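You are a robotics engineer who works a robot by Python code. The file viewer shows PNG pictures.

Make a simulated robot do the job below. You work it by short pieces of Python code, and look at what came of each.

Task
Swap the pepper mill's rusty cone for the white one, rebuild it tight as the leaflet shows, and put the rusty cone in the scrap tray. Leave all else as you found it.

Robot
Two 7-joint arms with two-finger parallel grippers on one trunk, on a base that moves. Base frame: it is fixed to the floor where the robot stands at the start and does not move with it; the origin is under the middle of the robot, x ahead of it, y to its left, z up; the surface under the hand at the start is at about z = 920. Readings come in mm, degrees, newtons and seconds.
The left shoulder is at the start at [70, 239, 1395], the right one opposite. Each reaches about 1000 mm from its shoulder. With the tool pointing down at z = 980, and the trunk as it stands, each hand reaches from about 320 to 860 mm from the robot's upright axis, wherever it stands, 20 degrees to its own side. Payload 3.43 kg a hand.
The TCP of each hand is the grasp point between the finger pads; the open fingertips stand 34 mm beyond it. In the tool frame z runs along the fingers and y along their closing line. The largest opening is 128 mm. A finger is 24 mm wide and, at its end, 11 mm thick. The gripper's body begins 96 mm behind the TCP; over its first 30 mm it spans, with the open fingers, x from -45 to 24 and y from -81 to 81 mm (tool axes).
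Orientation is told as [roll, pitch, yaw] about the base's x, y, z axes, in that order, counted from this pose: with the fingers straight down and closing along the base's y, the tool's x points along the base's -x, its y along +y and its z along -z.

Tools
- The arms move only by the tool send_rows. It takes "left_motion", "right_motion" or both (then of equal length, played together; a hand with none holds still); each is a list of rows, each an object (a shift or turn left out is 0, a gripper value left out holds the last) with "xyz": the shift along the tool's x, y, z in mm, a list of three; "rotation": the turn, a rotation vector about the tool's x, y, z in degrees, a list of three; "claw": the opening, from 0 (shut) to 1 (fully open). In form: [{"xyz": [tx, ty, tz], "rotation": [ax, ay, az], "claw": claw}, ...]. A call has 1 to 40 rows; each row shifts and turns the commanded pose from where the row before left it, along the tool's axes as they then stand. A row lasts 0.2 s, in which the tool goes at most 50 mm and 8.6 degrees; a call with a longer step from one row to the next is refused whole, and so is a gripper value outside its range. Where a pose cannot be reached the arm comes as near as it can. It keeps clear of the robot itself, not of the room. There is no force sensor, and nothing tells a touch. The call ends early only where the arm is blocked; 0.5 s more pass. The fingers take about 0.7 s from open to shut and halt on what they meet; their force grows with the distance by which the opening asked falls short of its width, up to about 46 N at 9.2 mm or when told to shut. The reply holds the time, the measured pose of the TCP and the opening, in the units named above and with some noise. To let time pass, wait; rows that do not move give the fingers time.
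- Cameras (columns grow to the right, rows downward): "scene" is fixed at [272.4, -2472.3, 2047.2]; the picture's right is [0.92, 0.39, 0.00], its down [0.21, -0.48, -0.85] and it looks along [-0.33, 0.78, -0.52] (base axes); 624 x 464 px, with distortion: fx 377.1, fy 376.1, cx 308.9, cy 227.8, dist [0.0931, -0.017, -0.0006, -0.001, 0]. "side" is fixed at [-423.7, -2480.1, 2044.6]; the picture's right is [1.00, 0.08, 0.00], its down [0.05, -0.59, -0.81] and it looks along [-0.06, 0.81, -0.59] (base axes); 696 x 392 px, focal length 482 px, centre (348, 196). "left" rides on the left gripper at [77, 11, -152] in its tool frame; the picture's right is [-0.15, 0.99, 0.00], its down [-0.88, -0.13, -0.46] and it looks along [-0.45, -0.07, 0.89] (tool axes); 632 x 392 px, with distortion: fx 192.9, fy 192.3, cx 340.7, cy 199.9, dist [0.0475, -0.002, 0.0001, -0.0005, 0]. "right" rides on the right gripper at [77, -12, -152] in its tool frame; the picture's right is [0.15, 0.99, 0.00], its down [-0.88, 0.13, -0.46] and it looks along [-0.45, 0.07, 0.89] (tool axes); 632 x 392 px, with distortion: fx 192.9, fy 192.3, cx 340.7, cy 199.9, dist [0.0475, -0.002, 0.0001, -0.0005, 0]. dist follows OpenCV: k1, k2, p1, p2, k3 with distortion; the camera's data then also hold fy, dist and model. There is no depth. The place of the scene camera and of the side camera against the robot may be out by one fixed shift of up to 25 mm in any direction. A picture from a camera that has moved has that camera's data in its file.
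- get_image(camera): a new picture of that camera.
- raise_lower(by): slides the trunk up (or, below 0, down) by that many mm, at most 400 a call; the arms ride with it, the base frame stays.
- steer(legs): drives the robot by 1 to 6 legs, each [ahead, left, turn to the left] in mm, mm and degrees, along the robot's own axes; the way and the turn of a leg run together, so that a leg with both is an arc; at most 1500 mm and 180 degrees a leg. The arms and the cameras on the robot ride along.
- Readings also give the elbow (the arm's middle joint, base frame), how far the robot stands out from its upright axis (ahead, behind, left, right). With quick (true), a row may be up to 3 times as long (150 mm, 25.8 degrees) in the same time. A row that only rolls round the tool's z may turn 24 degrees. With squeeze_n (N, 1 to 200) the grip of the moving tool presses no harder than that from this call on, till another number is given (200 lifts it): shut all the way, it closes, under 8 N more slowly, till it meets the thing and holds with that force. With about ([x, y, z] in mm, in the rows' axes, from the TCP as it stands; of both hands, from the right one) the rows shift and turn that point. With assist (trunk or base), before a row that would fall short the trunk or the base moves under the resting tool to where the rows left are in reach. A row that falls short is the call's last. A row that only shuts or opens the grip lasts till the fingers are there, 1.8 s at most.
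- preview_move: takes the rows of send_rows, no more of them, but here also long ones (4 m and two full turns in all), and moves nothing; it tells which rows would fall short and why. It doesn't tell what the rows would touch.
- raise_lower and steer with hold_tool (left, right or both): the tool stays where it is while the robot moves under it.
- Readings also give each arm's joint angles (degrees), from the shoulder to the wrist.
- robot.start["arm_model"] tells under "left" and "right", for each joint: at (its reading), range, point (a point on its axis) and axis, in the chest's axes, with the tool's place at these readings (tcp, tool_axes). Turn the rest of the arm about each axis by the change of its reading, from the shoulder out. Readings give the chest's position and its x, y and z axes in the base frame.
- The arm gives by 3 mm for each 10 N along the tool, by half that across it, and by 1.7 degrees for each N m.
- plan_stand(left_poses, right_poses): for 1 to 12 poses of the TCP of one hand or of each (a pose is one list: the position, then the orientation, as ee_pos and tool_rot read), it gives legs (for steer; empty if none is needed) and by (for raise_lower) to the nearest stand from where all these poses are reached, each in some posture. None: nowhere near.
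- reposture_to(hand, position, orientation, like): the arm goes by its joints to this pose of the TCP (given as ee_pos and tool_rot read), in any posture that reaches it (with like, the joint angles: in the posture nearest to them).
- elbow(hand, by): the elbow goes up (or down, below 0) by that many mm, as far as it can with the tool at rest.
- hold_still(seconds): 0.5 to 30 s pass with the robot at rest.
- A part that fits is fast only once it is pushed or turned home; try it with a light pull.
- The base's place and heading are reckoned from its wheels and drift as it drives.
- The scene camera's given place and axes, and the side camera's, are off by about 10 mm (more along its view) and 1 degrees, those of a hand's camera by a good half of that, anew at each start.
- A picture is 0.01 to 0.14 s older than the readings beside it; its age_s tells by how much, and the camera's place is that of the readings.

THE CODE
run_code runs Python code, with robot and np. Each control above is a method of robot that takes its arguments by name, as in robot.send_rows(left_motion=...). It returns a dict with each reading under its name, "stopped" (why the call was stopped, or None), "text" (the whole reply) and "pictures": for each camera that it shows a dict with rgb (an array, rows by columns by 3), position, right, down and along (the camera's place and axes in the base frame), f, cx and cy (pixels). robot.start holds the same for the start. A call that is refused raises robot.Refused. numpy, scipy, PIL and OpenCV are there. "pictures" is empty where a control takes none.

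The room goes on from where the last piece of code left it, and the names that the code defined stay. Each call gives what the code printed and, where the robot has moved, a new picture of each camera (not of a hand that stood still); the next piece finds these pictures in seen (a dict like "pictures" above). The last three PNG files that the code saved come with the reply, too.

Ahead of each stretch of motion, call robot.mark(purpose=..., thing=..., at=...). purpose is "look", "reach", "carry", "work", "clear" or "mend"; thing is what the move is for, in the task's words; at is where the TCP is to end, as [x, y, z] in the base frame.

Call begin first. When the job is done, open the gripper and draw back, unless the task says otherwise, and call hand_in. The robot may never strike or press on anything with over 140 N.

Request:
begin()

```text
The code runs in /workdir/runs/start0.
time: 0.0
left_ee_pos: [580.5, 161.9, 1374.6]
left_tool_rot: [0.0, -0.2, 0.2]
left_gripper_width: 128.2
left_joint angles: [106.1, 33.2, -79.0, 98.0, 106.6, -107.2, 68.7]
left_elbow: [430.5, 443.1, 1503.9]
right_ee_pos: [465.3, -238.5, 1411.3]
right_tool_rot: [0.0, 0.1, 0.0]
right_gripper_width: 128.2
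right_joint angles: [115.9, 48.0, -80.2, 116.5, 119.4, -106.9, 74.6]
right_elbow: [348.5, -533.9, 1535.7]
trunk travel left (down, up): [-875.0, 65.0]
robot x, y, heading: [3.2, -1.0, 0.1]
stands out: [632.0, 299.0, 523.0, 611.0]
chest position: [6.2, -1.0, 1394.2]
chest axes: [[1.0, 0.0, -0.0041], [0.0, 1.0, 0.0004], [0.0041, -0.0004, 1.0]]
at 0 s; pictures: scene, right, left, side
```

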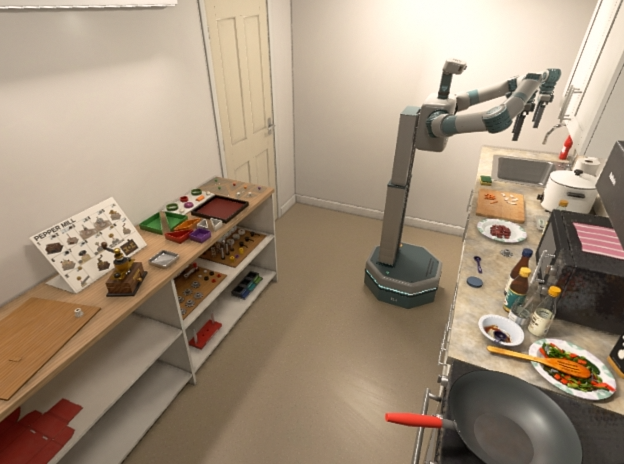

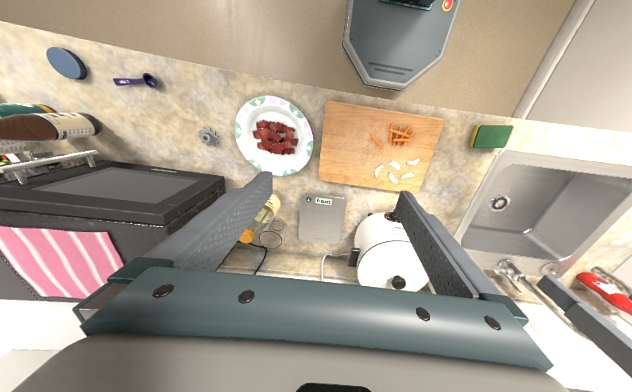

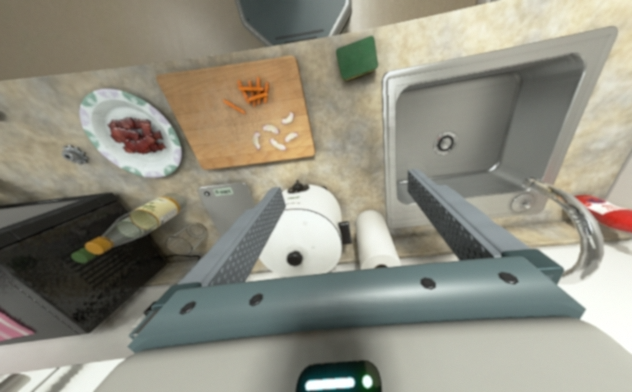

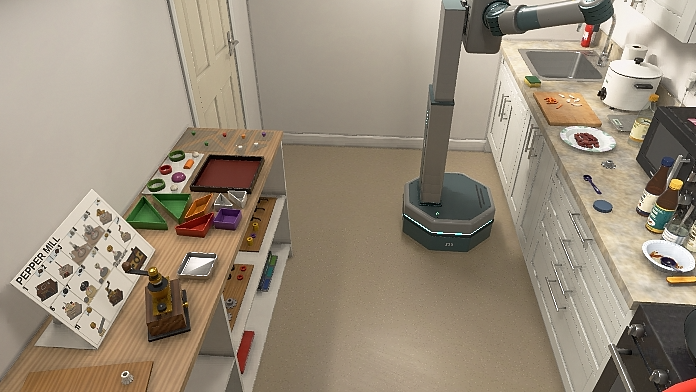

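```python
from PIL import Image
import cv2, json
print(robot.start.keys())
print(robot.start['text'] if 'text' in robot.start else '')
print(robot.start['arm_model'])
for c in ['scene','side']:
    r=robot.get_image(camera=c)
    p=r['pictures'][c]
    print({k:v for k,v in p.items() if k!='rgb'})
    globals()['P_'+c]=p
def crop(p,box,s,name):
    im=Image.fromarray(p['rgb'] if isinstance(p,dict) else p).crop(box)
    im=im.resize((im.width*s,im.height*s),Image.LANCZOS); im.save(name)
crop(P_scene,(0,170,260,400),4,'a.png')
crop(P_side,(0,170,260,392),5,'b.png')
```

```text
dict_keys(['stopped', 'text', 'time', 'left_ee_pos', 'left_tool_rot', 'left_gripper_width', 'left_joint angles', 'left_elbow', 'right_ee_pos', 'right_tool_rot', 'right_gripper_width', 'right_joint angles', 'right_elbow', 'trunk travel left (down, up)', 'robot x, y, heading', 'stands out', 'chest position', 'chest axes', 'pictures', 'arm_model'])
time: 0.0
left_ee_pos: [580.5, 161.9, 1374.6]
left_tool_rot: [0.0, -0.2, 0.2]
left_gripper_width: 128.2
left_joint angles: [106.1, 33.2, -79.0, 98.0, 106.6, -107.2, 68.7]
left_elbow: [430.5, 443.1, 1503.9]
right_ee_pos: [465.3, -238.5, 1411.3]
right_tool_rot: [0.0, 0.1, 0.0]
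right_gripper_width: 128.2
right_joint angles: [115.9, 48.0, -80.2, 116.5, 119.4, -106.9, 74.6]
right_elbow: [348.5, -533.9, 1535.7]
trunk travel left (down, up): [-875.0, 65.0]
robot x, y, heading: [3.2, -1.0, 0.1]
stands out: [632.0, 299.0, 523.0, 611.0]
chest position: [6.2, -1.0, 1394.2]
chest axes: [[1.0, 0.0, -0.0041], [0.0, 1.0, 0.0004], [0.0041, -0.0004, 1.0]]
{'left': {'at': [106.12, 33.15, -79.02, 97.96, 106.64, -107.17, 68.71], 'range': [[-66.0, 170.0], [-23.0, 147.0], [-147.0, 147.0], [2.0, 144.0], [-164.0, 164.0], [-115.0, 115.0], [-172.0, 172.0]], 'point': [[64.3, 163.8, 0.6], [64.3, 240.0, 0.5], [167.6, 310.3, 30.8], [423.5, 447.5, 112.4], [488.8, 365.6, 153.6], [568.0, 162.0, 221.9], [568.4, 162.0, 166.9]], 'axis': [[0.0, -1.0, 0.0004], [-0.2816, 0.0004, 0.9595], [-0.8033, -0.547, -0.2356], [0.3764, -0.1598, -0.9126], [-0.3458, 0.8896, -0.2984], [-0.9313, -0.3643, -0.0066], [-0.0074, 0.0007, 1.0]], 'slides': [False, False, False, False, False, False, False], 'tcp': [569.7, 161.8, -14.1], 'tool_axes': [[-1.0, -0.0013, -0.0074], [-0.0013, 1.0, -0.0007], [0.0074, -0.0007, -1.0]]}, 'right': {'at': [115.88, 48.0, -80.22, 116.52, 119.41, -106.93, 74.56], 'range': [[-66.0, 170.0], [-23.0, 147.0], [-147.0, 147.0], [2.0, 144.0], [-164.0, 164.0], [-115.0, 115.0], [-172.0, 172.0]], 'point': [[64.3, -162.7, 0.7], [64.3, -238.9, 0.7], [141.5, -334.4, 38.6], [340.7, -535.7, 142.5], [394.1, -448.5, 189.6], [452.0, -237.5, 256.7], [452.4, -237.5, 201.7]], 'axis': [[0.0, -1.0, 0.0004], [0.4402, -0.0003, -0.8979], [0.6008, -0.7431, 0.2948], [-0.5471, -0.1133, 0.8294], [0.2533, 0.9219, 0.293], [0.9637, -0.267, 0.0071], [0.0073, 0.0, -1.0]], 'slides': [False, False, False, False, False, False, False], 'tcp': [453.8, -237.5, 20.7], 'tool_axes': [[-1.0, 0.0008, -0.0073], [0.0008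, 1.0, 0.0], [0.0073, 0.0, -1.0]]}}
{'position': array([  272.4, -2472.3,  2047.2]), 'right': array([0.9195, 0.393 , 0.    ]), 'down': array([ 0.2056, -0.4812, -0.8522]), 'along': array([-0.3349,  0.7836, -0.5233]), 'f': 377.1, 'cx': 308.9, 'cy': 227.8, 'fy': 376.1, 'dist': array([ 0.0931, -0.017 , -0.0006, -0.001 ,  0.    ]), 'model': 'radial', 'age_s': 0.128}
{'position': array([ -423.7, -2480.1,  2044.6]), 'right': array([0.997 , 0.0777, 0.    ]), 'down': array([ 0.0457, -0.5863, -0.8088]), 'along': array([-0.0628,  0.8063, -0.5881]), 'f': 482.0, 'cx': 348.0, 'cy': 196.0, 'age_s': 0.12}
at 0 s; pictures: a.png, b.png
```

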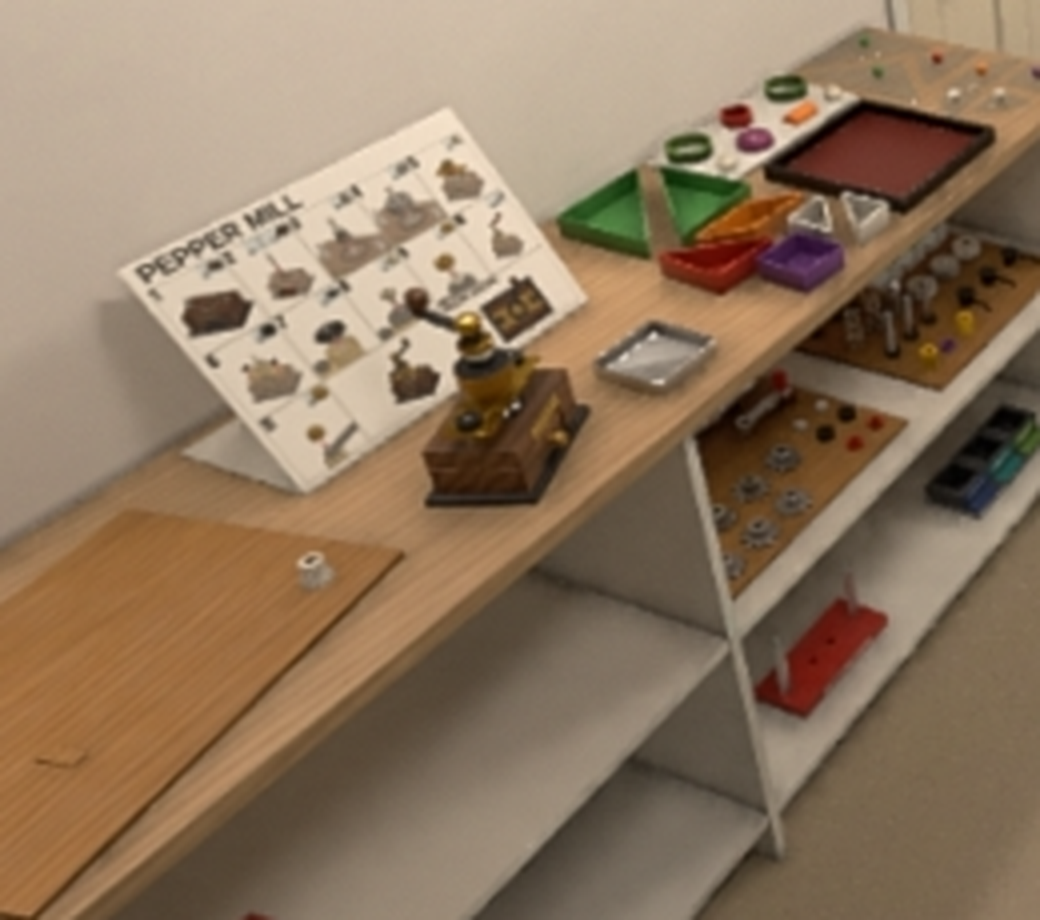

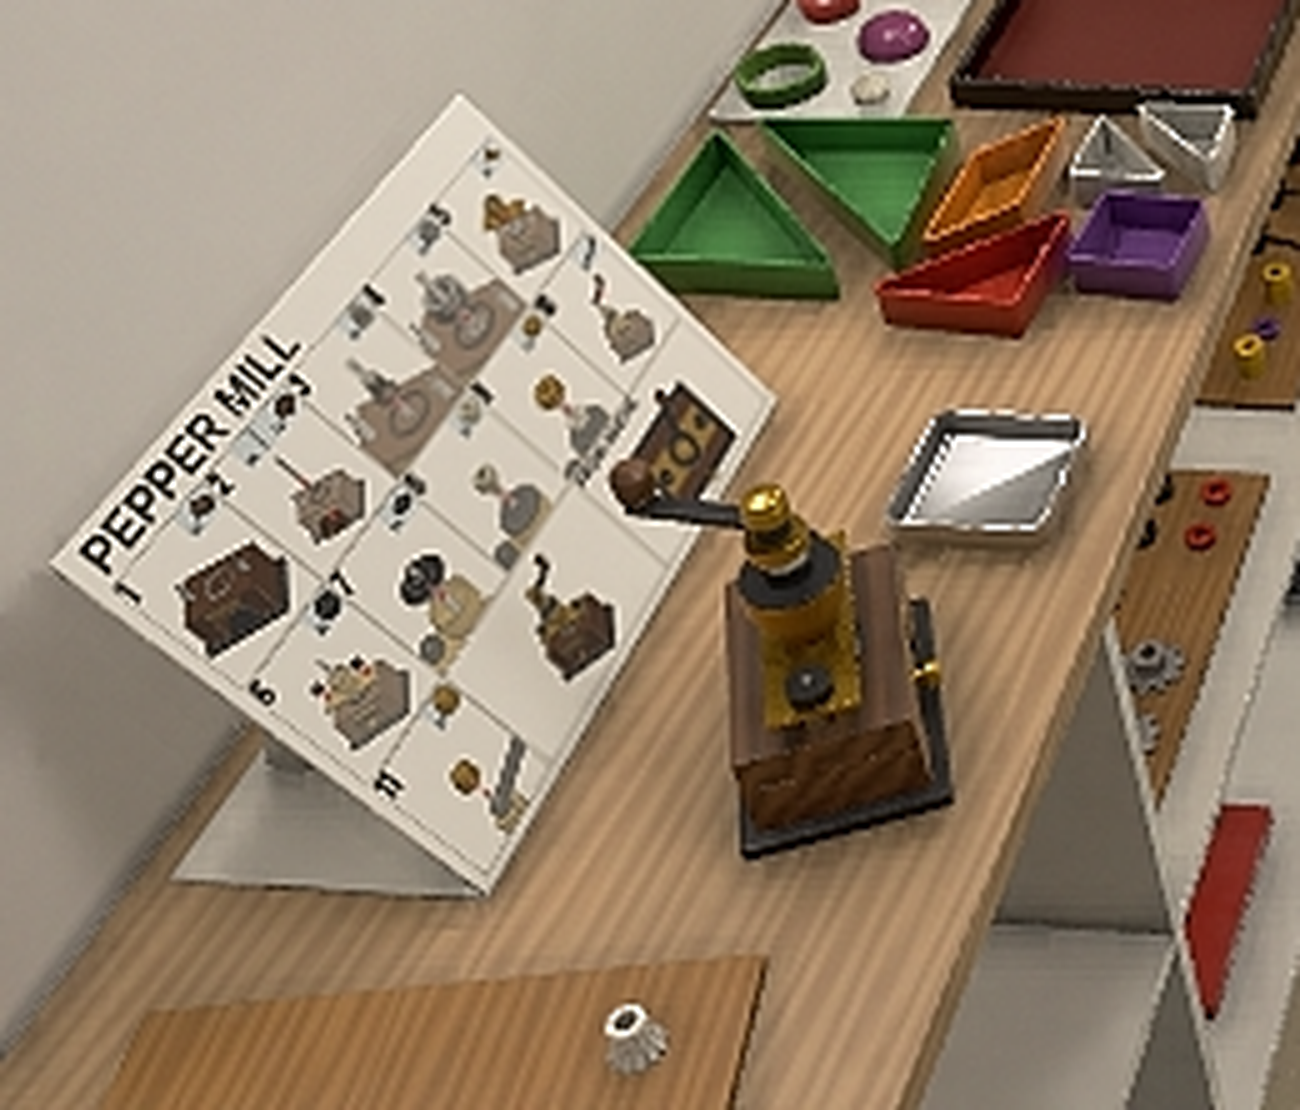

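```python
def ray(p,u,v):
    fx=p['f']; fy=p.get('fy',fx)
    K=np.array([[fx,0,p['cx']],[0,fy,p['cy']],[0,0,1.]])
    d=np.array(p.get('dist',np.zeros(5)),float)
    xy=cv2.undistortPointsIter(np.array([[[u,v]]],float),K,d,None,None,(cv2.TERM_CRITERIA_COUNT|cv2.TERM_CRITERIA_EPS,100,1e-9))[0,0]
    r=xy[0]*np.array(p['right'])+xy[1]*np.array(p['down'])+np.array(p['along'])
    return np.array(p['position'],float), r/np.linalg.norm(r)
def proj(p,X):
    X=np.atleast_2d(np.array(X,float))-np.array(p['position'])
    x=X@np.array(p['right'])/(X@np.array(p['along'])); y=X@np.array(p['down'])/(X@np.array(p['along']))
    k1,k2,p1,p2,k3=p.get('dist',np.zeros(5))
    r2=x*x+y*y; s=1+k1*r2+k2*r2**2+k3*r2**3
    xd=x*s+2*p1*x*y+p2*(r2+2*x*x); yd=y*s+p1*(r2+2*y*y)+2*p2*x*y
    return np.stack([p['f']*xd+p['cx'],p.get('fy',p['f'])*yd+p['cy']],-1).squeeze()
def onz(p,u,v,z):
    o,r=ray(p,u,v); return o+r*(z-o[2])/r[2]
def tri(*obs):
    A=np.zeros((3,3)); b=np.zeros(3); R=[]
    for p,u,v in obs:
        o,r=ray(p,u,v); M=np.eye(3)-np.outer(r,r); A+=M; b+=M@o; R.append((o,M))
    X=np.linalg.solve(A,b)
    return X,[round(float(np.linalg.norm(M@(X-o))),1) for o,M in R]
np.set_printoptions(precision=1,suppress=True)
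a=lambda x,y:(P_scene,x/4-.5,170+y/4-.5)
b=lambda x,y:(P_side,x/5-.5,170+y/5-.5)
pts={'cone':((312,560),(627,1020)),'nut':((468,322),(764,497)),'knob':((416,301),(634,482)),'boardcorner':((402,552),(768,958)),'board2':((128,511),(148,1015)),
'leafBL':((305,491),(487,895)),'leafBR':((586,300),(776,402)),'leafTL':((118,271),(50,567)),'leafTR':((447,107),(459,94)),'tray':((657,355),(990,477)),'millbase1':((427,503),(743,857)),'millbase2':((539,501),(953,802)),'thumb':((468,421),(809,683)),'drawerknob':((560,438),(928,673))}
for k,(u,v) in pts.items(): print(k,*tri(a(*u),b(*v)))
```

```text
cone [-1077.8 -1755.9   908. ] [10.9, 10.9]
nut [-1064.3 -1520.1  1062.1] [8.0, 8.0]
knob [-1142.6 -1515.9  1065.7] [9.2, 9.2]
boardcorner [-1030.1 -1697.9   884.9] [10.5, 10.5]
board2 [-1359.7 -1753.4   877.3] [11.6, 11.6]
leafBL [-1211.1 -1664.5   880.6] [12.5, 12.5]
leafBR [-1218.6 -1239.6   872.9] [10.5, 10.5]
leafTL [-1374.1 -1656.8  1128.1] [12.5, 12.5]
leafTR [-1380.8 -1227.1  1126.5] [10.2, 10.2]
tray [-1034.5 -1312.3   882. ] [10.1, 10.1]
millbase1 [-1076.3 -1627.    877.9] [11.4, 11.4]
millbase2 [ -968.4 -1577.2   875.7] [11.3, 11.3]
thumb [-1034.5 -1578.4   973.6] [9.0, 9.0]
drawerknob [-1008.8 -1497.8   894.8] [10.2, 10.2]
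at 0 s; pictures: none, as the robot has not moved
```

```python
def avg(cam,n=8):
    ps=[robot.get_image(camera=cam)['pictures'][cam] for i in range(n)]
    p=dict(ps[-1]); p['rgb']=np.clip(np.mean([q['rgb'].astype(float) for q in ps],0)+.5,0,255).astype(np.uint8)
    for k in ['position','right','down','along']: p[k]=np.mean([q[k] for q in ps],0)
    return p
A_scene=avg('scene'); A_side=avg('side')
def rect(p,quad,W,H,name):
    M=cv2.getPerspectiveTransform(np.float32(quad),np.float32([[0,0],[W,0],[W,H],[0,H]]))
    o=cv2.warpPerspective(p['rgb'],M,(W,H),flags=cv2.INTER_LANCZOS4); Image.fromarray(o).save(name)
rect(A_side,[b(*pts[k][1])[1:] for k in ['leafTL','leafTR','leafBR','leafBL']],1275,900,'a.png')
rect(A_scene,[a(*pts[k][0])[1:] for k in ['leafTL','leafTR','leafBR','leafBL']],1275,900,'b.png')
for uv in [(283,131),(245,240),(182,390)]: print('shelf edge side',onz(P_side,*uv,878))
for uv in [(273,188),(170,278),(0,418)]: print('shelf edge scene',onz(P_scene,*uv,878))
for uv in [(482,147),(465,250),(447,360)]: print('counter',onz(P_scene,*uv,920))
for uv in [(500,42),(560,160),(632,305)]: print('counter',onz(P_side,*uv,920))
print('pan handle',onz(P_scene,387,418,1000),onz(P_scene,387,418,1050))
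o,r=ray(P_scene,175,6)
for x in (-1100,-1300,-1430): print(o+r*(x-o[0])/r[0])
crop(A_scene,(0,0,624,464),2,'c.png')
```

```text
shelf edge side [-919.1 -349.5  878. ]
shelf edge side [ -902.5 -1182.7   878. ]
shelf edge side [ -918.8 -1786.    878. ]
shelf edge scene [-925.4 -321.6  878. ]
shelf edge scene [ -908.1 -1409.8   878. ]
shelf edge scene [ -916.  -2153.3   878. ]
counter [ 388.3 1004.4  920. ]
counter [ 375.6 -670.3  920. ]
counter [  363.5 -1425.    920. ]
counter [384.8 992.9 920. ]
counter [ 369.7 -595.6  920. ]
counter [  356.6 -1430.6   920. ]
pan handle [  220.1 -1778.6  1000. ] [  222.6 -1811.7  1050. ]
[-1100.   -818.3  1975.9]
[-1300.   -577.3  1965.5]
[-1430.   -420.6  1958.8]
at 0 s; pictures: a.png, b.png, c.png
```

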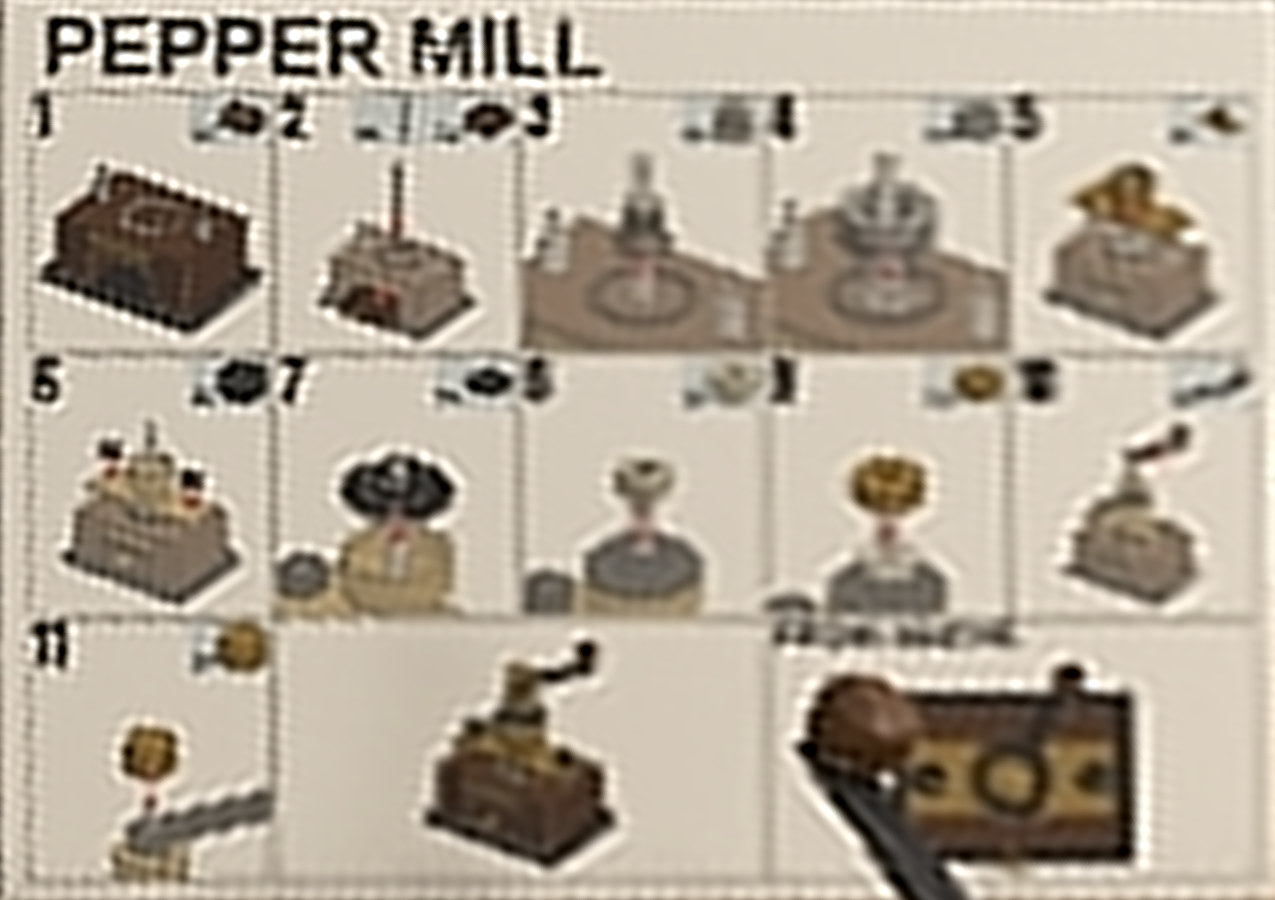

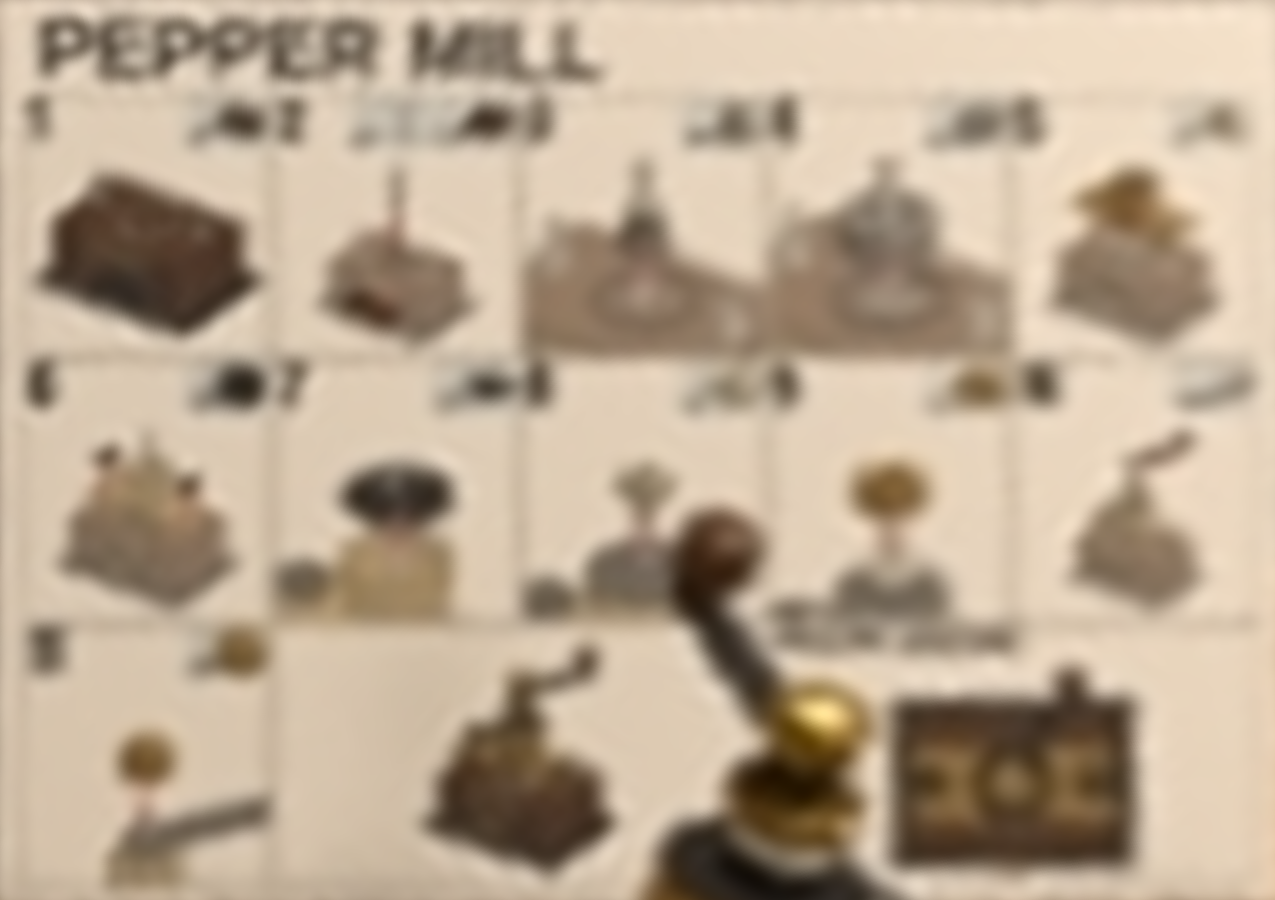

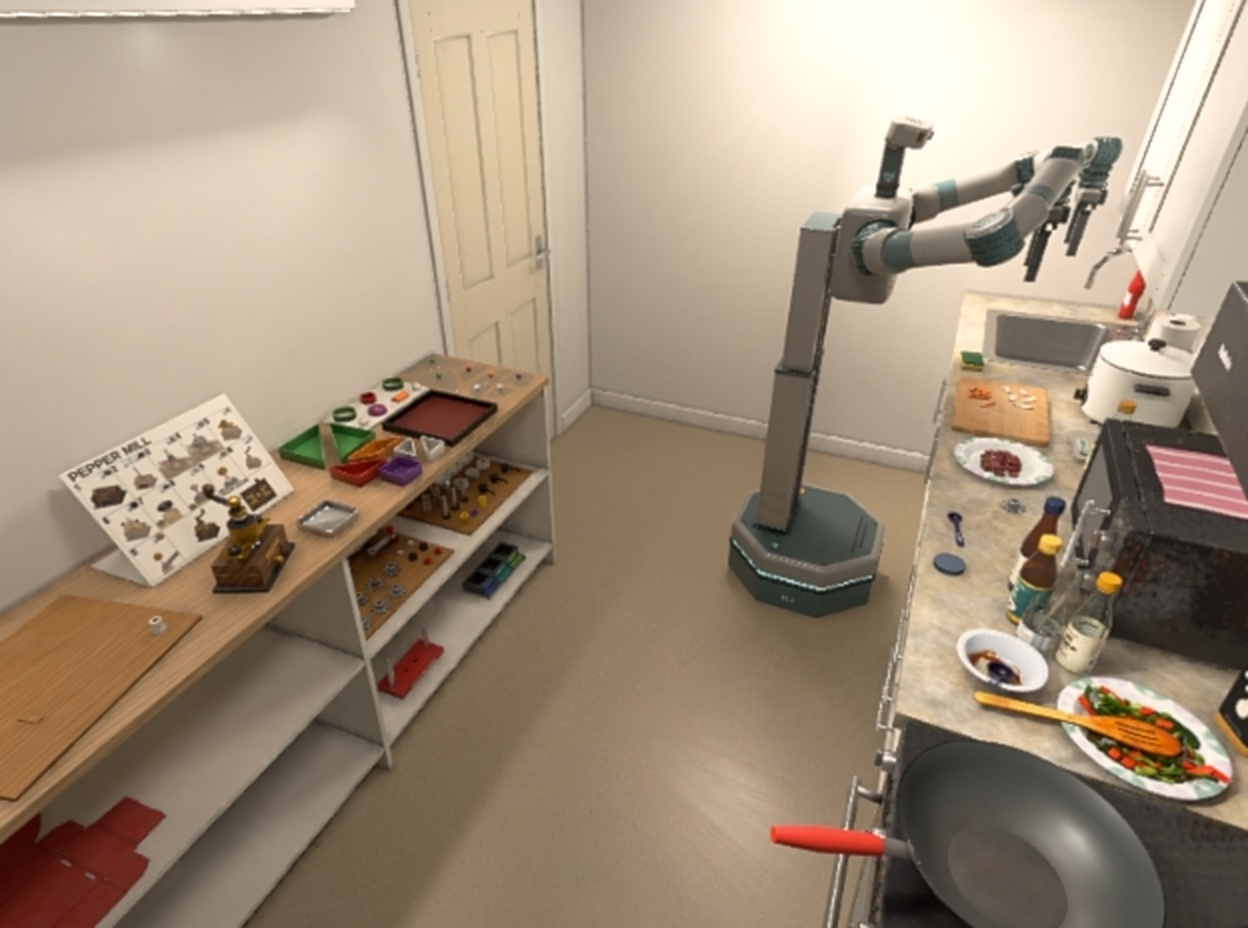

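```python
robot.mark(purpose="reach",thing="pepper mill",at=[-1030,-1740,1375])
r=robot.steer(legs=[[-200,0,0],[0,-200,-90],[1100,0,0]])
print(r['text'])
```

```text
time: 12.6
left_ee_pos: [-148.3, -1830.7, 1376.3]
left_tool_rot: [0.1, -0.1, -90.0]
left_gripper_width: 128.2
left_joint angles: [106.2, 33.1, -79.0, 97.9, 106.7, -107.2, 68.7]
left_elbow: [138.3, -1680.5, 1505.3]
right_ee_pos: [-547.0, -1715.5, 1411.0]
right_tool_rot: [0.1, 0.1, -90.0]
right_gripper_width: 128.2
right_joint angles: [115.9, 48.0, -80.2, 116.5, 119.5, -107.0, 74.6]
right_elbow: [-846.3, -1599.1, 1535.0]
trunk travel left (down, up): [-875.0, 65.0]
robot x, y, heading: [-311.1, -1249.3, -90.1]
stands out: [631.0, 299.0, 523.0, 611.0]
chest position: [-310.2, -1255.0, 1393.5]
chest axes: [[0.0009, -1.0, -0.0034], [1.0, 0.0009, 0.0004], [-0.0004, -0.0034, 1.0]]
at 13 s; pictures: scene, right, left, side
```

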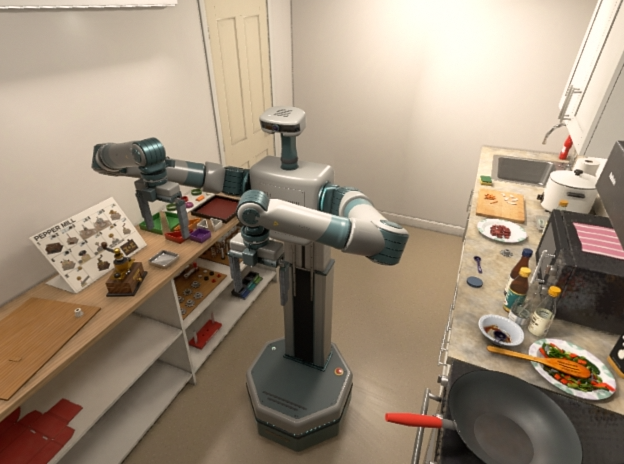

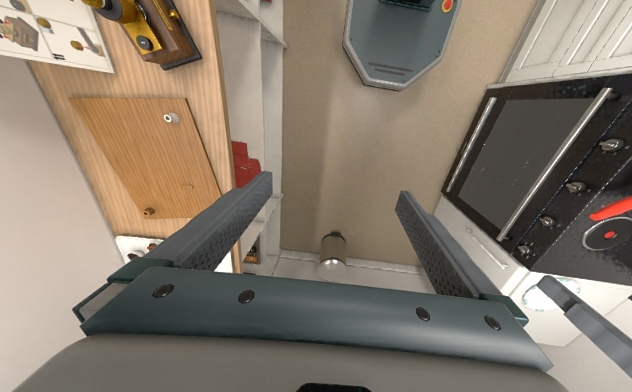

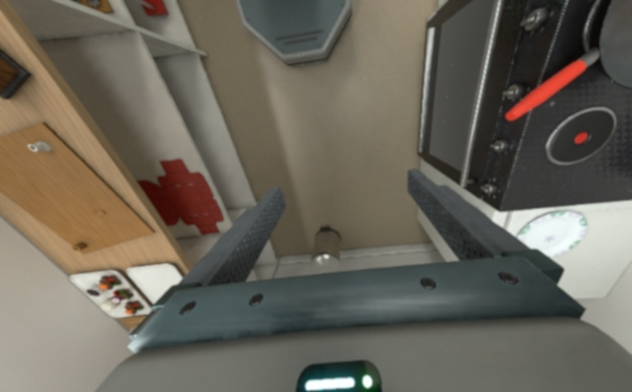

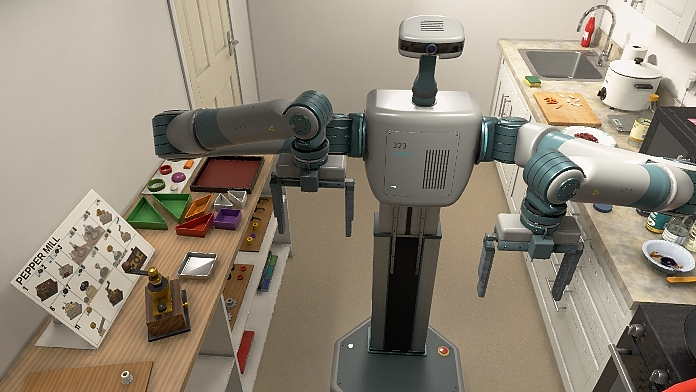

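```python
from scipy.spatial.transform import Rotation as Rot
from scipy.optimize import least_squares
AM=robot.start['arm_model']
R0=np.diag([-1.,1,-1])
def rpy2R(rpy): return Rot.from_euler('xyz',rpy,degrees=True).as_matrix()@R0
def R2rpy(R): return Rot.from_matrix(R@R0.T).as_euler('xyz',degrees=True)
def fk(h,q,full=False):
    m=AM[h]; R=np.eye(3); t=np.zeros(3); P=[]
    for i in range(7):
        ax=np.array(m['axis'][i]); ax=ax/np.linalg.norm(ax); pt=np.array(m['point'][i])
        P.append(R@pt+t)
        Ri=Rot.from_rotvec(ax*np.radians(q[i]-m['at'][i])).as_matrix()
        t=t+R@(pt-Ri@pt); R=R@Ri
    p=R@np.array(m['tcp'])+t; T=R@np.array(m['tool_axes']).T
    return (p,T,np.array(P)) if full else (p,T)
def ik(h,p,T,q0):
    lo,hi=np.array(AM[h]['range']).T
    def f(q):
        pp,TT=fk(h,q)
        mid=(lo+hi)/2; 
        return np.r_[pp-p,Rot.from_matrix(TT@T.T).as_rotvec()*300,0.01*(q-q0),0.6*((q-mid)/(hi-lo)*2)**4]
    s=least_squares(f,np.clip(q0,lo+1,hi-1),bounds=(lo,hi))
    return s.x,np.linalg.norm(s.fun[:6])
def toolR(zdir,xdir):
    z=np.array(zdir,float); z/=np.linalg.norm(z); x=np.array(xdir,float); x-=z*(x@z); x/=np.linalg.norm(x)
    return np.stack([x,np.cross(z,x),z],1)
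for h in ['left','right']:
    p,T,P=fk(h,AM[h]['at'],True); print(np.linalg.norm(P[3]-P[1]),np.linalg.norm(P[5]-P[3]),np.linalg.norm(p-P[5]))
Rz180=np.diag([-1.,-1,1])
for stand in [(-540,-1660,1395),(-540,-1700,1300)]:
    print(stand); c=np.array(stand,float)
    for nm,X in [('mill',(-1064,-1520,1060)),('millhi',(-1064,-1520,1180)),('milllo',(-1064,-1520,960)),('tray',(-1035,-1312,920)),('cone',(-1078,-1756,915)),('b1',(-1200,-1760,915)),('b2',(-1150,-1850,915))]:
        q,e=ik('right',Rz180@(np.array(X)-c),R0,np.array([60,40,-60,80,90,-80,60.])); print(nm,q,round(e,1))
    for pitch in (10,25,40):
        d=np.array([-.42*np.cos(np.radians(pitch)),.91*np.cos(np.radians(pitch)),-np.sin(np.radians(pitch))])
        q,e=ik('left',Rz180@(np.array([-1035,-1580,925])-c),Rz180@toolR(d,[0,0,1]),np.array([30,40,-60,80,0,-30,0.])); print('hold',pitch,q,round(e,1),fk('left',q,True)[2][3]+[0,0,c[2]])
crop(seen['right'],(0,0,260,260),5,'a.png')
```

```text
429.65393050686737 338.202232399492 236.0062075454796
429.64455076260424 338.16056836952475 236.00686430695188
(-540, -1660, 1395)
mill [ 71.8  35.3 -82.3 113.4  75.4 -93.1  76.7] 0.0
millhi [ 85.7  35.7 -81.4 115.4  89.7 -97.   79.4] 0.0
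milllo [ 61.   33.9 -82.7 107.4  64.7 -88.3  72.3] 0.0
tray [ 49.9  57.5 -75.2 108.6  63.9 -78.4  51. ] 0.0
cone [ 61.3   2.6 -88.3  80.3  61.9 -85.6  78.4] 0.0
b1 [ 65.6  -7.1 -85.3  47.4  67.  -79.4  55.6] 0.0
b2 [ 64.5 -16.7 -87.1  43.3  65.8 -79.4  61.6] 0.0
hold 10 [ 39.6  30.5 -93.   98.2 -84.2 -14.9 -51.8] 0.0 [ 309.9  429.6 1098.4]
hold 25 [  60.4   27.2 -115.3  105.7  -35.2  -26.1  -81.9] 0.0 [ 401.3  409.3 1189.8]
hold 40 [  76.7   18.2 -129.7  109.2   -9.5  -32.2  -86.6] 0.0 [ 463.7  349.6 1281.4]
(-540, -1700, 1300)
mill [ 81.9  40.9 -80.3 116.7  86.7 -96.7  75.2] 0.0
millhi [  96.3   40.1  -79.8  114.   100.6 -101.    75.4] 0.0
milllo [ 70.1  40.3 -80.9 114.5  74.9 -92.7  72.6] 0.0
tray [ 56.9  64.9 -71.5 113.9  73.  -84.9  47.6] 0.0
cone [ 70.1   9.1 -87.1  93.   70.6 -90.6  83.3] 0.0
b1 [ 72.7   2.1 -84.4  64.7  72.6 -87.1  62.2] 0.0
b2 [ 72.3  -6.9 -86.2  63.5  71.9 -87.4  70.2] 0.0
hold 10 [  54.4   28.  -102.9  110.5  -46.6  -25.9  -78.8] 0.0 [ 380.7  413.2 1067.2]
hold 25 [  73.2   22.4 -118.6  115.7  -19.5  -35.1  -85.7] 0.0 [ 450.   376.5 1169.5]
hold 40 [  88.9   12.9 -128.9  116.8    2.2  -36.5  -85. ] 0.0 [ 487.2  310.7 1273.3]
at 13 s; pictures: a.png
```

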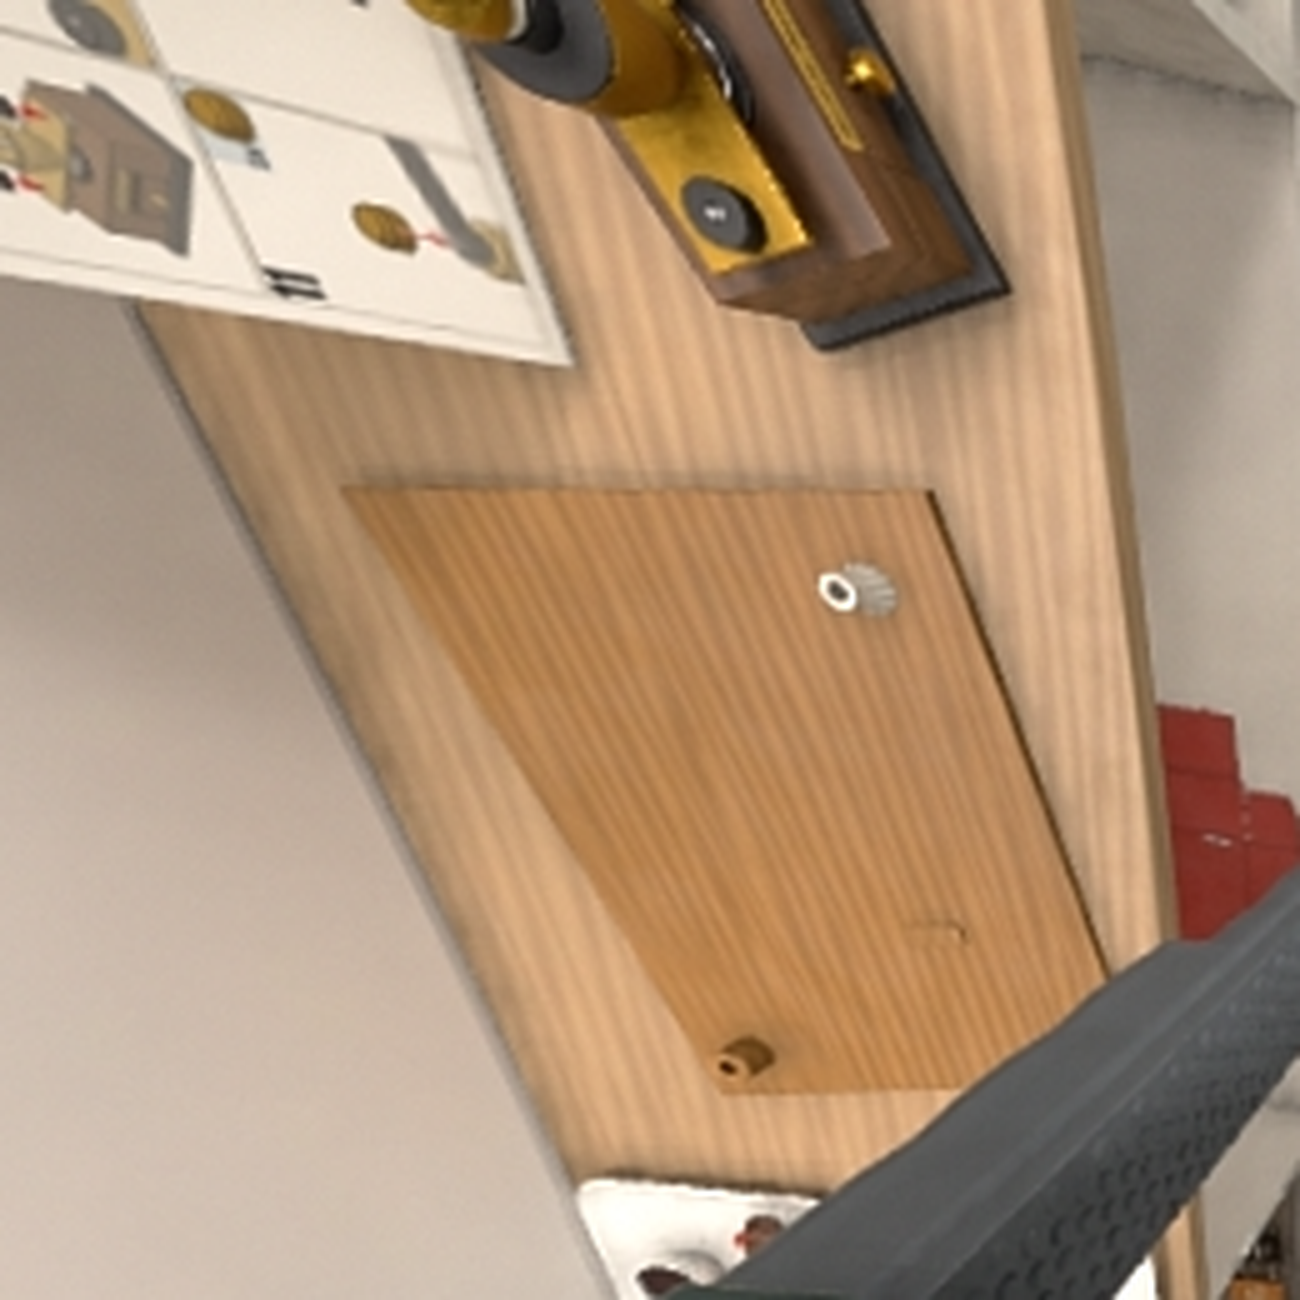

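```python
P0=dict(seen)
robot.mark(purpose="reach",thing="pepper mill",at=[-1000,-1430,1411])
r=robot.steer(legs=[[505,150,-90]])
print(r['text'])
```

```text
time: 17.3
left_ee_pos: [-1109.4, -1834.5, 1375.2]
left_tool_rot: [0.0, 0.2, -178.5]
left_gripper_width: 128.2
left_joint angles: [106.1, 33.1, -79.0, 97.8, 106.6, -107.2, 68.6]
left_elbow: [-951.7, -2118.2, 1507.2]
right_ee_pos: [-1003.3, -1432.7, 1409.7]
right_tool_rot: [0.1, 0.2, -178.8]
right_gripper_width: 128.2
right_joint angles: [115.8, 48.0, -80.2, 116.4, 119.4, -107.0, 74.5]
right_elbow: [-891.6, -1136.5, 1535.2]
trunk travel left (down, up): [-875.0, 65.0]
robot x, y, heading: [-529.9, -1659.3, -178.8]
stands out: [634.0, 299.0, 522.0, 611.0]
chest position: [-537.3, -1660.7, 1394.9]
chest axes: [[-0.9997, -0.0225, -0.0047], [0.0225, -0.9997, 0.0005], [-0.0047, 0.0004, 1.0]]
cut short: leg 1
at 17 s; pictures: scene, right, left, side
```

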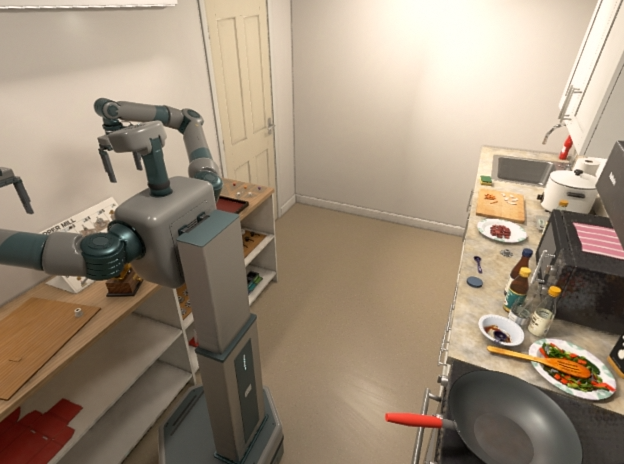

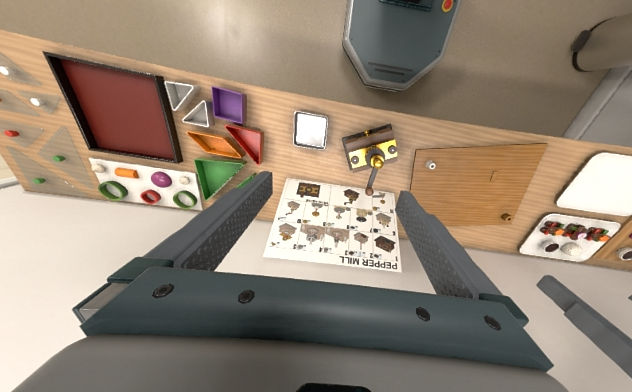

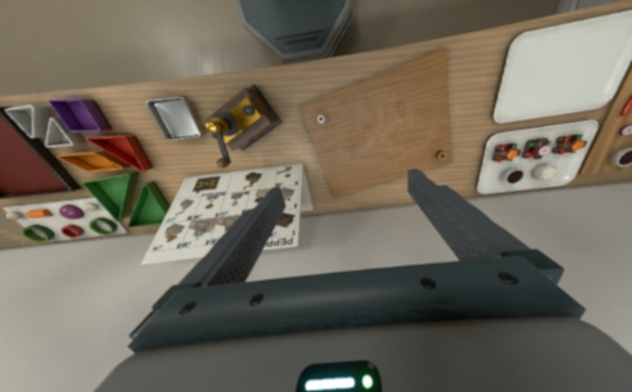

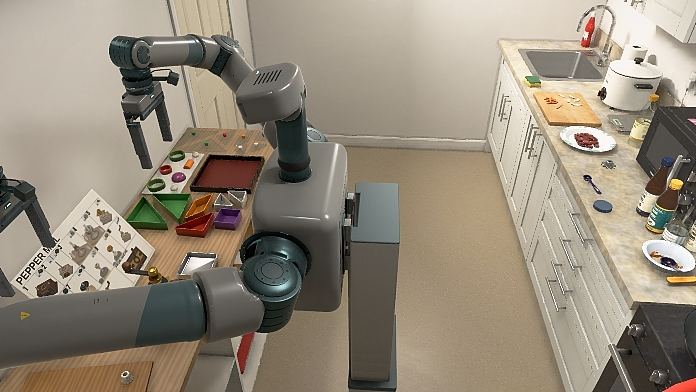

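```python
print(r['stopped'])
S=r
R1=avg('right'); L1=avg('left')
print({k:v for k,v in R1.items() if k!='rgb'})
rr=robot.get_image(camera='right'); print(rr.keys()); print(rr['text'])
crop(R1,(270,95,470,245),6,'a.png')
crop(L1,(140,60,350,210),6,'b.png')
```

```text
None
{'position': array([ -924.7, -1420.1,  1563.1]), 'right': array([ 0.2, -1. ,  0. ]), 'down': array([-0.9, -0.1,  0.5]), 'along': array([-0.4, -0.1, -0.9]), 'f': 192.9, 'cx': 340.7, 'cy': 199.9, 'fy': 192.3, 'dist': array([ 0., -0.,  0., -0.,  0.]), 'model': 'radial', 'age_s': 0.111}
dict_keys(['stopped', 'text', 'taken', 'pictures'])
taken
at 17 s; pictures: a.png, b.png
```

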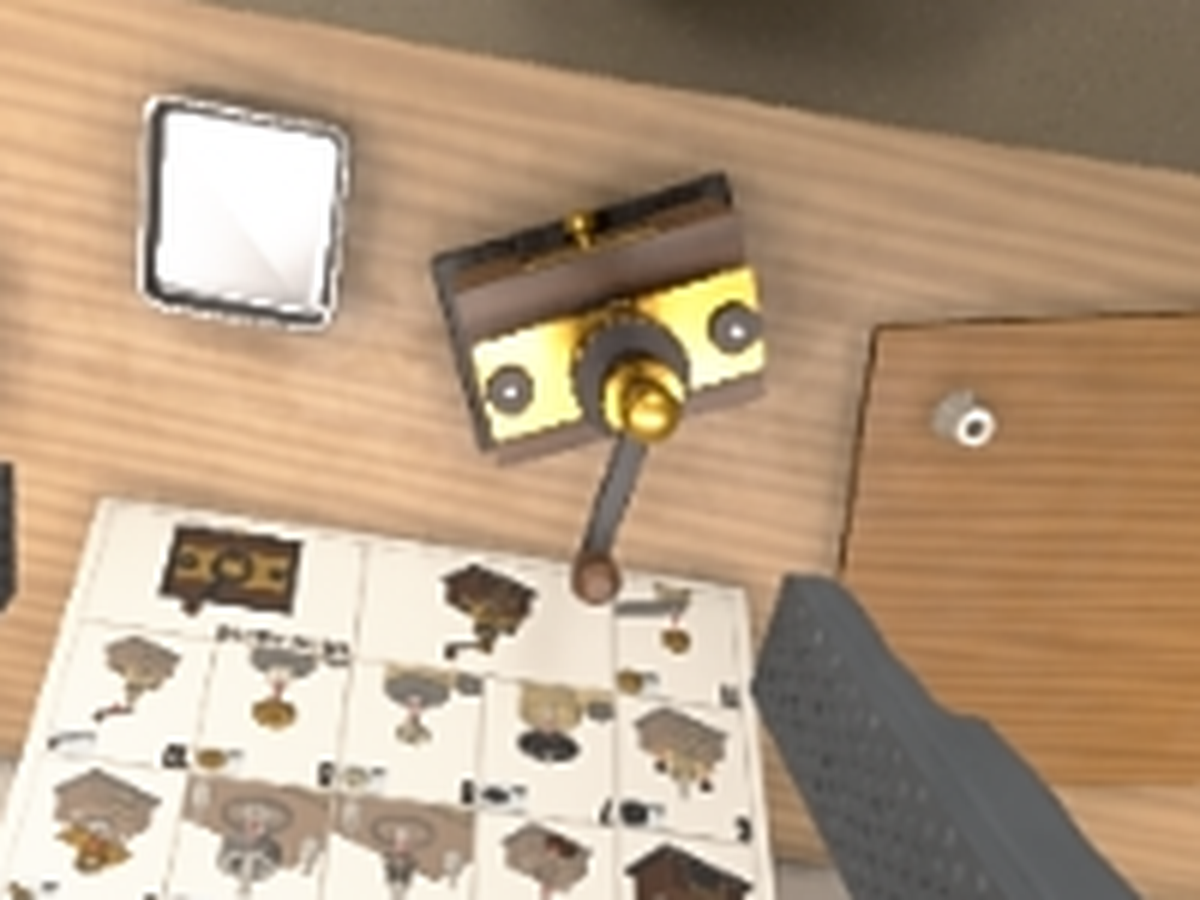

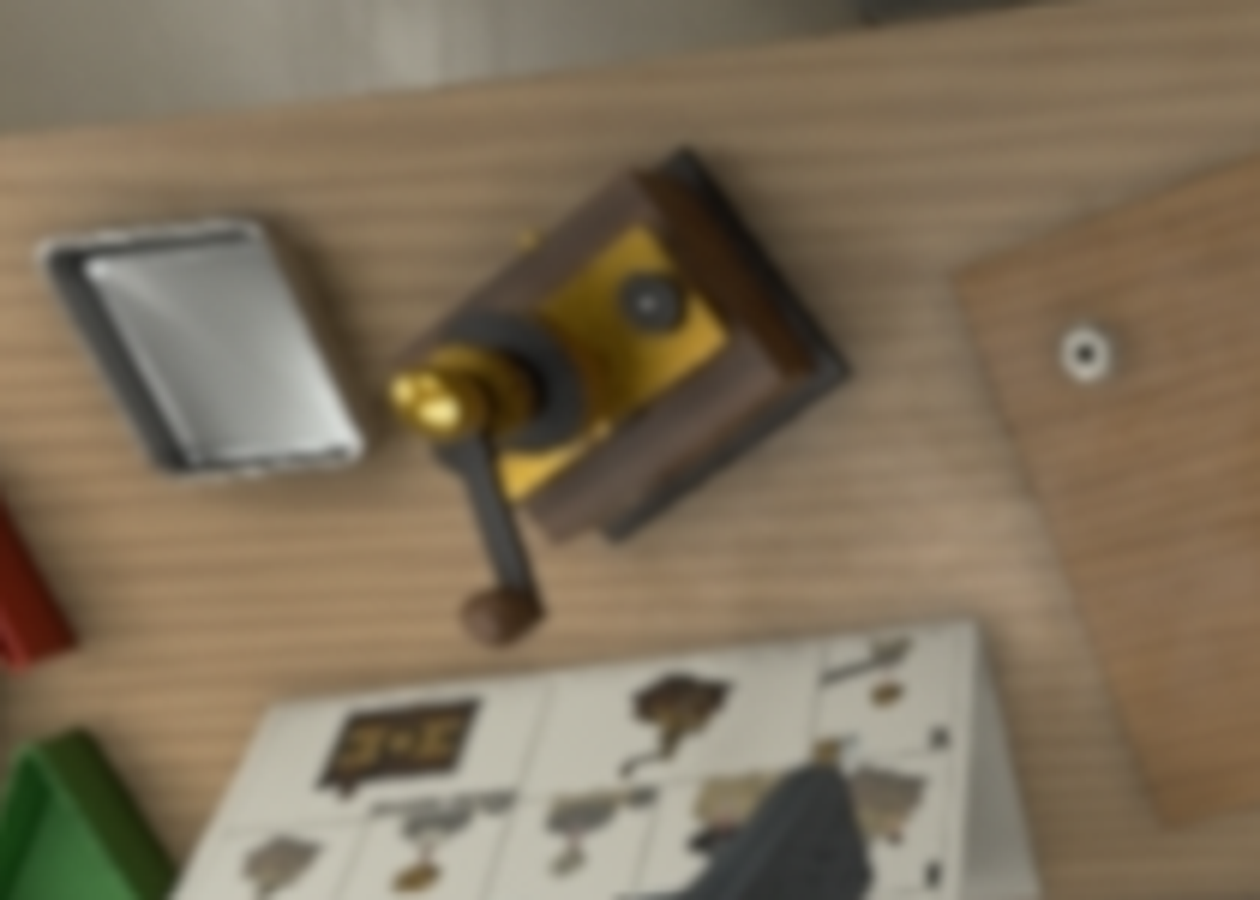

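```python
def C(p,box,s): return lambda x,y:(p,box[0]+x/s-.5,box[1]+y/s-.5)
a1=C(R1,(270,95),6); b1=C(L1,(140,60),6)
pts={'cone':((974,428),(1086,354)),'capnut':((648,408),(428,402)),'knob':((597,578),(495,617)),'stud_L':((736,330),(648,302)),'board':((875,326),(951,275)),'leafBL':((745,590),(977,622)),'leafBR':((102,498),(272,707)),'baseFL':((724,173),(686,147)),'plateFL':((750,265),(640,224)),'plateBL':((766,367),(727,337)),'dknob':((580,222),(530,240)),'trayFR':((147,97),(38,248)),'trayBL':((327,330),(365,460)),'boxBR':((500,464),(552,545))}
for k,(u,v) in pts.items(): print(k,*tri(a1(*u),b1(*v)))
print(onz(*a1(511,391),980))
```

```text
cone [-1073.2 -1776.8   887.8] [1.5, 1.5]
capnut [-1052.2 -1543.9  1050.1] [1.1, 1.1]
knob [-1133.8 -1539.1  1058.1] [2.0, 2.0]
stud_L [-1027.  -1599.1   962. ] [1.5, 1.5]
board [-1030.1 -1711.2   856.9] [1.1, 1.1]
leafBL [-1209.9 -1685.2   859.1] [1.4, 1.4]
leafBR [-1214.7 -1259.8   858.8] [2.5, 2.5]
baseFL [ -962.3 -1597.3   859.7] [1.0, 1.0]
plateFL [ -997.  -1600.6   948.1] [1.2, 1.2]
plateBL [-1044.6 -1623.8   950.5] [2.0, 2.0]
dknob [ -995.9 -1520.    886.2] [2.9, 2.9]
trayFR [ -975.8 -1277.6   867.7] [2.6, 2.6]
trayBL [-1082.7 -1388.4   873.6] [0.7, 0.7]
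boxBR [-1128.  -1498.2   928.4] [1.4, 1.4]
[-1073.7 -1489.5   980. ]
at 17 s; pictures: none, as the robot has not moved
```

```python
np.set_printoptions(precision=2,suppress=True)
def camR(p): return np.stack([p['right'],p['down'],p['along']],1)
for h in ['left','right']:
    for s in [robot.start,S]:
        if h in s['pictures']:
            p=s['pictures'][h]; T=rpy2R(s[h+'_tool_rot']); print(h,T.T@(p['position']-np.array(s[h+'_ee_pos'])),(T.T@camR(p)).T.round(4).tolist())
ps=[robot.get_image(camera='right')['pictures']['right'] for i in range(10)]
print(np.array([p['position'] for p in ps])); print(np.array([p['along'] for p in ps])*100)
print(np.std([p['rgb'].astype(float) for p in ps],0).mean())
print(S.keys(), S['pictures'].keys())
```

```text
left [  77.43   10.87 -153.87] [[-0.1481, 0.989, -0.0001], [-0.8823, -0.1321, -0.4515], [-0.4467, -0.0668, 0.8923]]
right [  76.87  -12.6  -151.87] [[0.143, 0.9897, -0.001], [-0.8809, 0.1268, -0.456], [-0.4514, 0.0661, 0.8899]]
[[ -924.7 -1420.1  1563.1]
 [ -924.7 -1420.1  1563.1]
 [ -924.7 -1420.1  1563.1]
 [ -924.7 -1420.1  1563.1]
 [ -924.7 -1420.1  1563.1]
 [ -924.7 -1420.1  1563.1]
 [ -924.7 -1420.1  1563.1]
 [ -924.7 -1420.1  1563.1]
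 [ -924.7 -1420.1  1563.1]
 [ -924.7 -1420.1  1563.1]]
[[-44.74  -7.7  -89.1 ]
 [-44.74  -7.7  -89.1 ]
 [-44.74  -7.7  -89.1 ]
 [-44.74  -7.7  -89.1 ]
 [-44.74  -7.7  -89.1 ]
 [-44.74  -7.7  -89.1 ]
 [-44.74  -7.7  -89.1 ]
 [-44.74  -7.7  -89.1 ]
 [-44.74  -7.7  -89.1 ]
 [-44.74  -7.7  -89.1 ]]
6.086993350621599
dict_keys(['stopped', 'text', 'time', 'left_ee_pos', 'left_tool_rot', 'left_gripper_width', 'left_joint angles', 'left_elbow', 'right_ee_pos', 'right_tool_rot', 'right_gripper_width', 'right_joint angles', 'right_elbow', 'trunk travel left (down, up)', 'robot x, y, heading', 'stands out', 'chest position', 'chest axes', 'cut short', 'pictures']) dict_keys([])
at 17 s; pictures: none, as the robot has not moved
```

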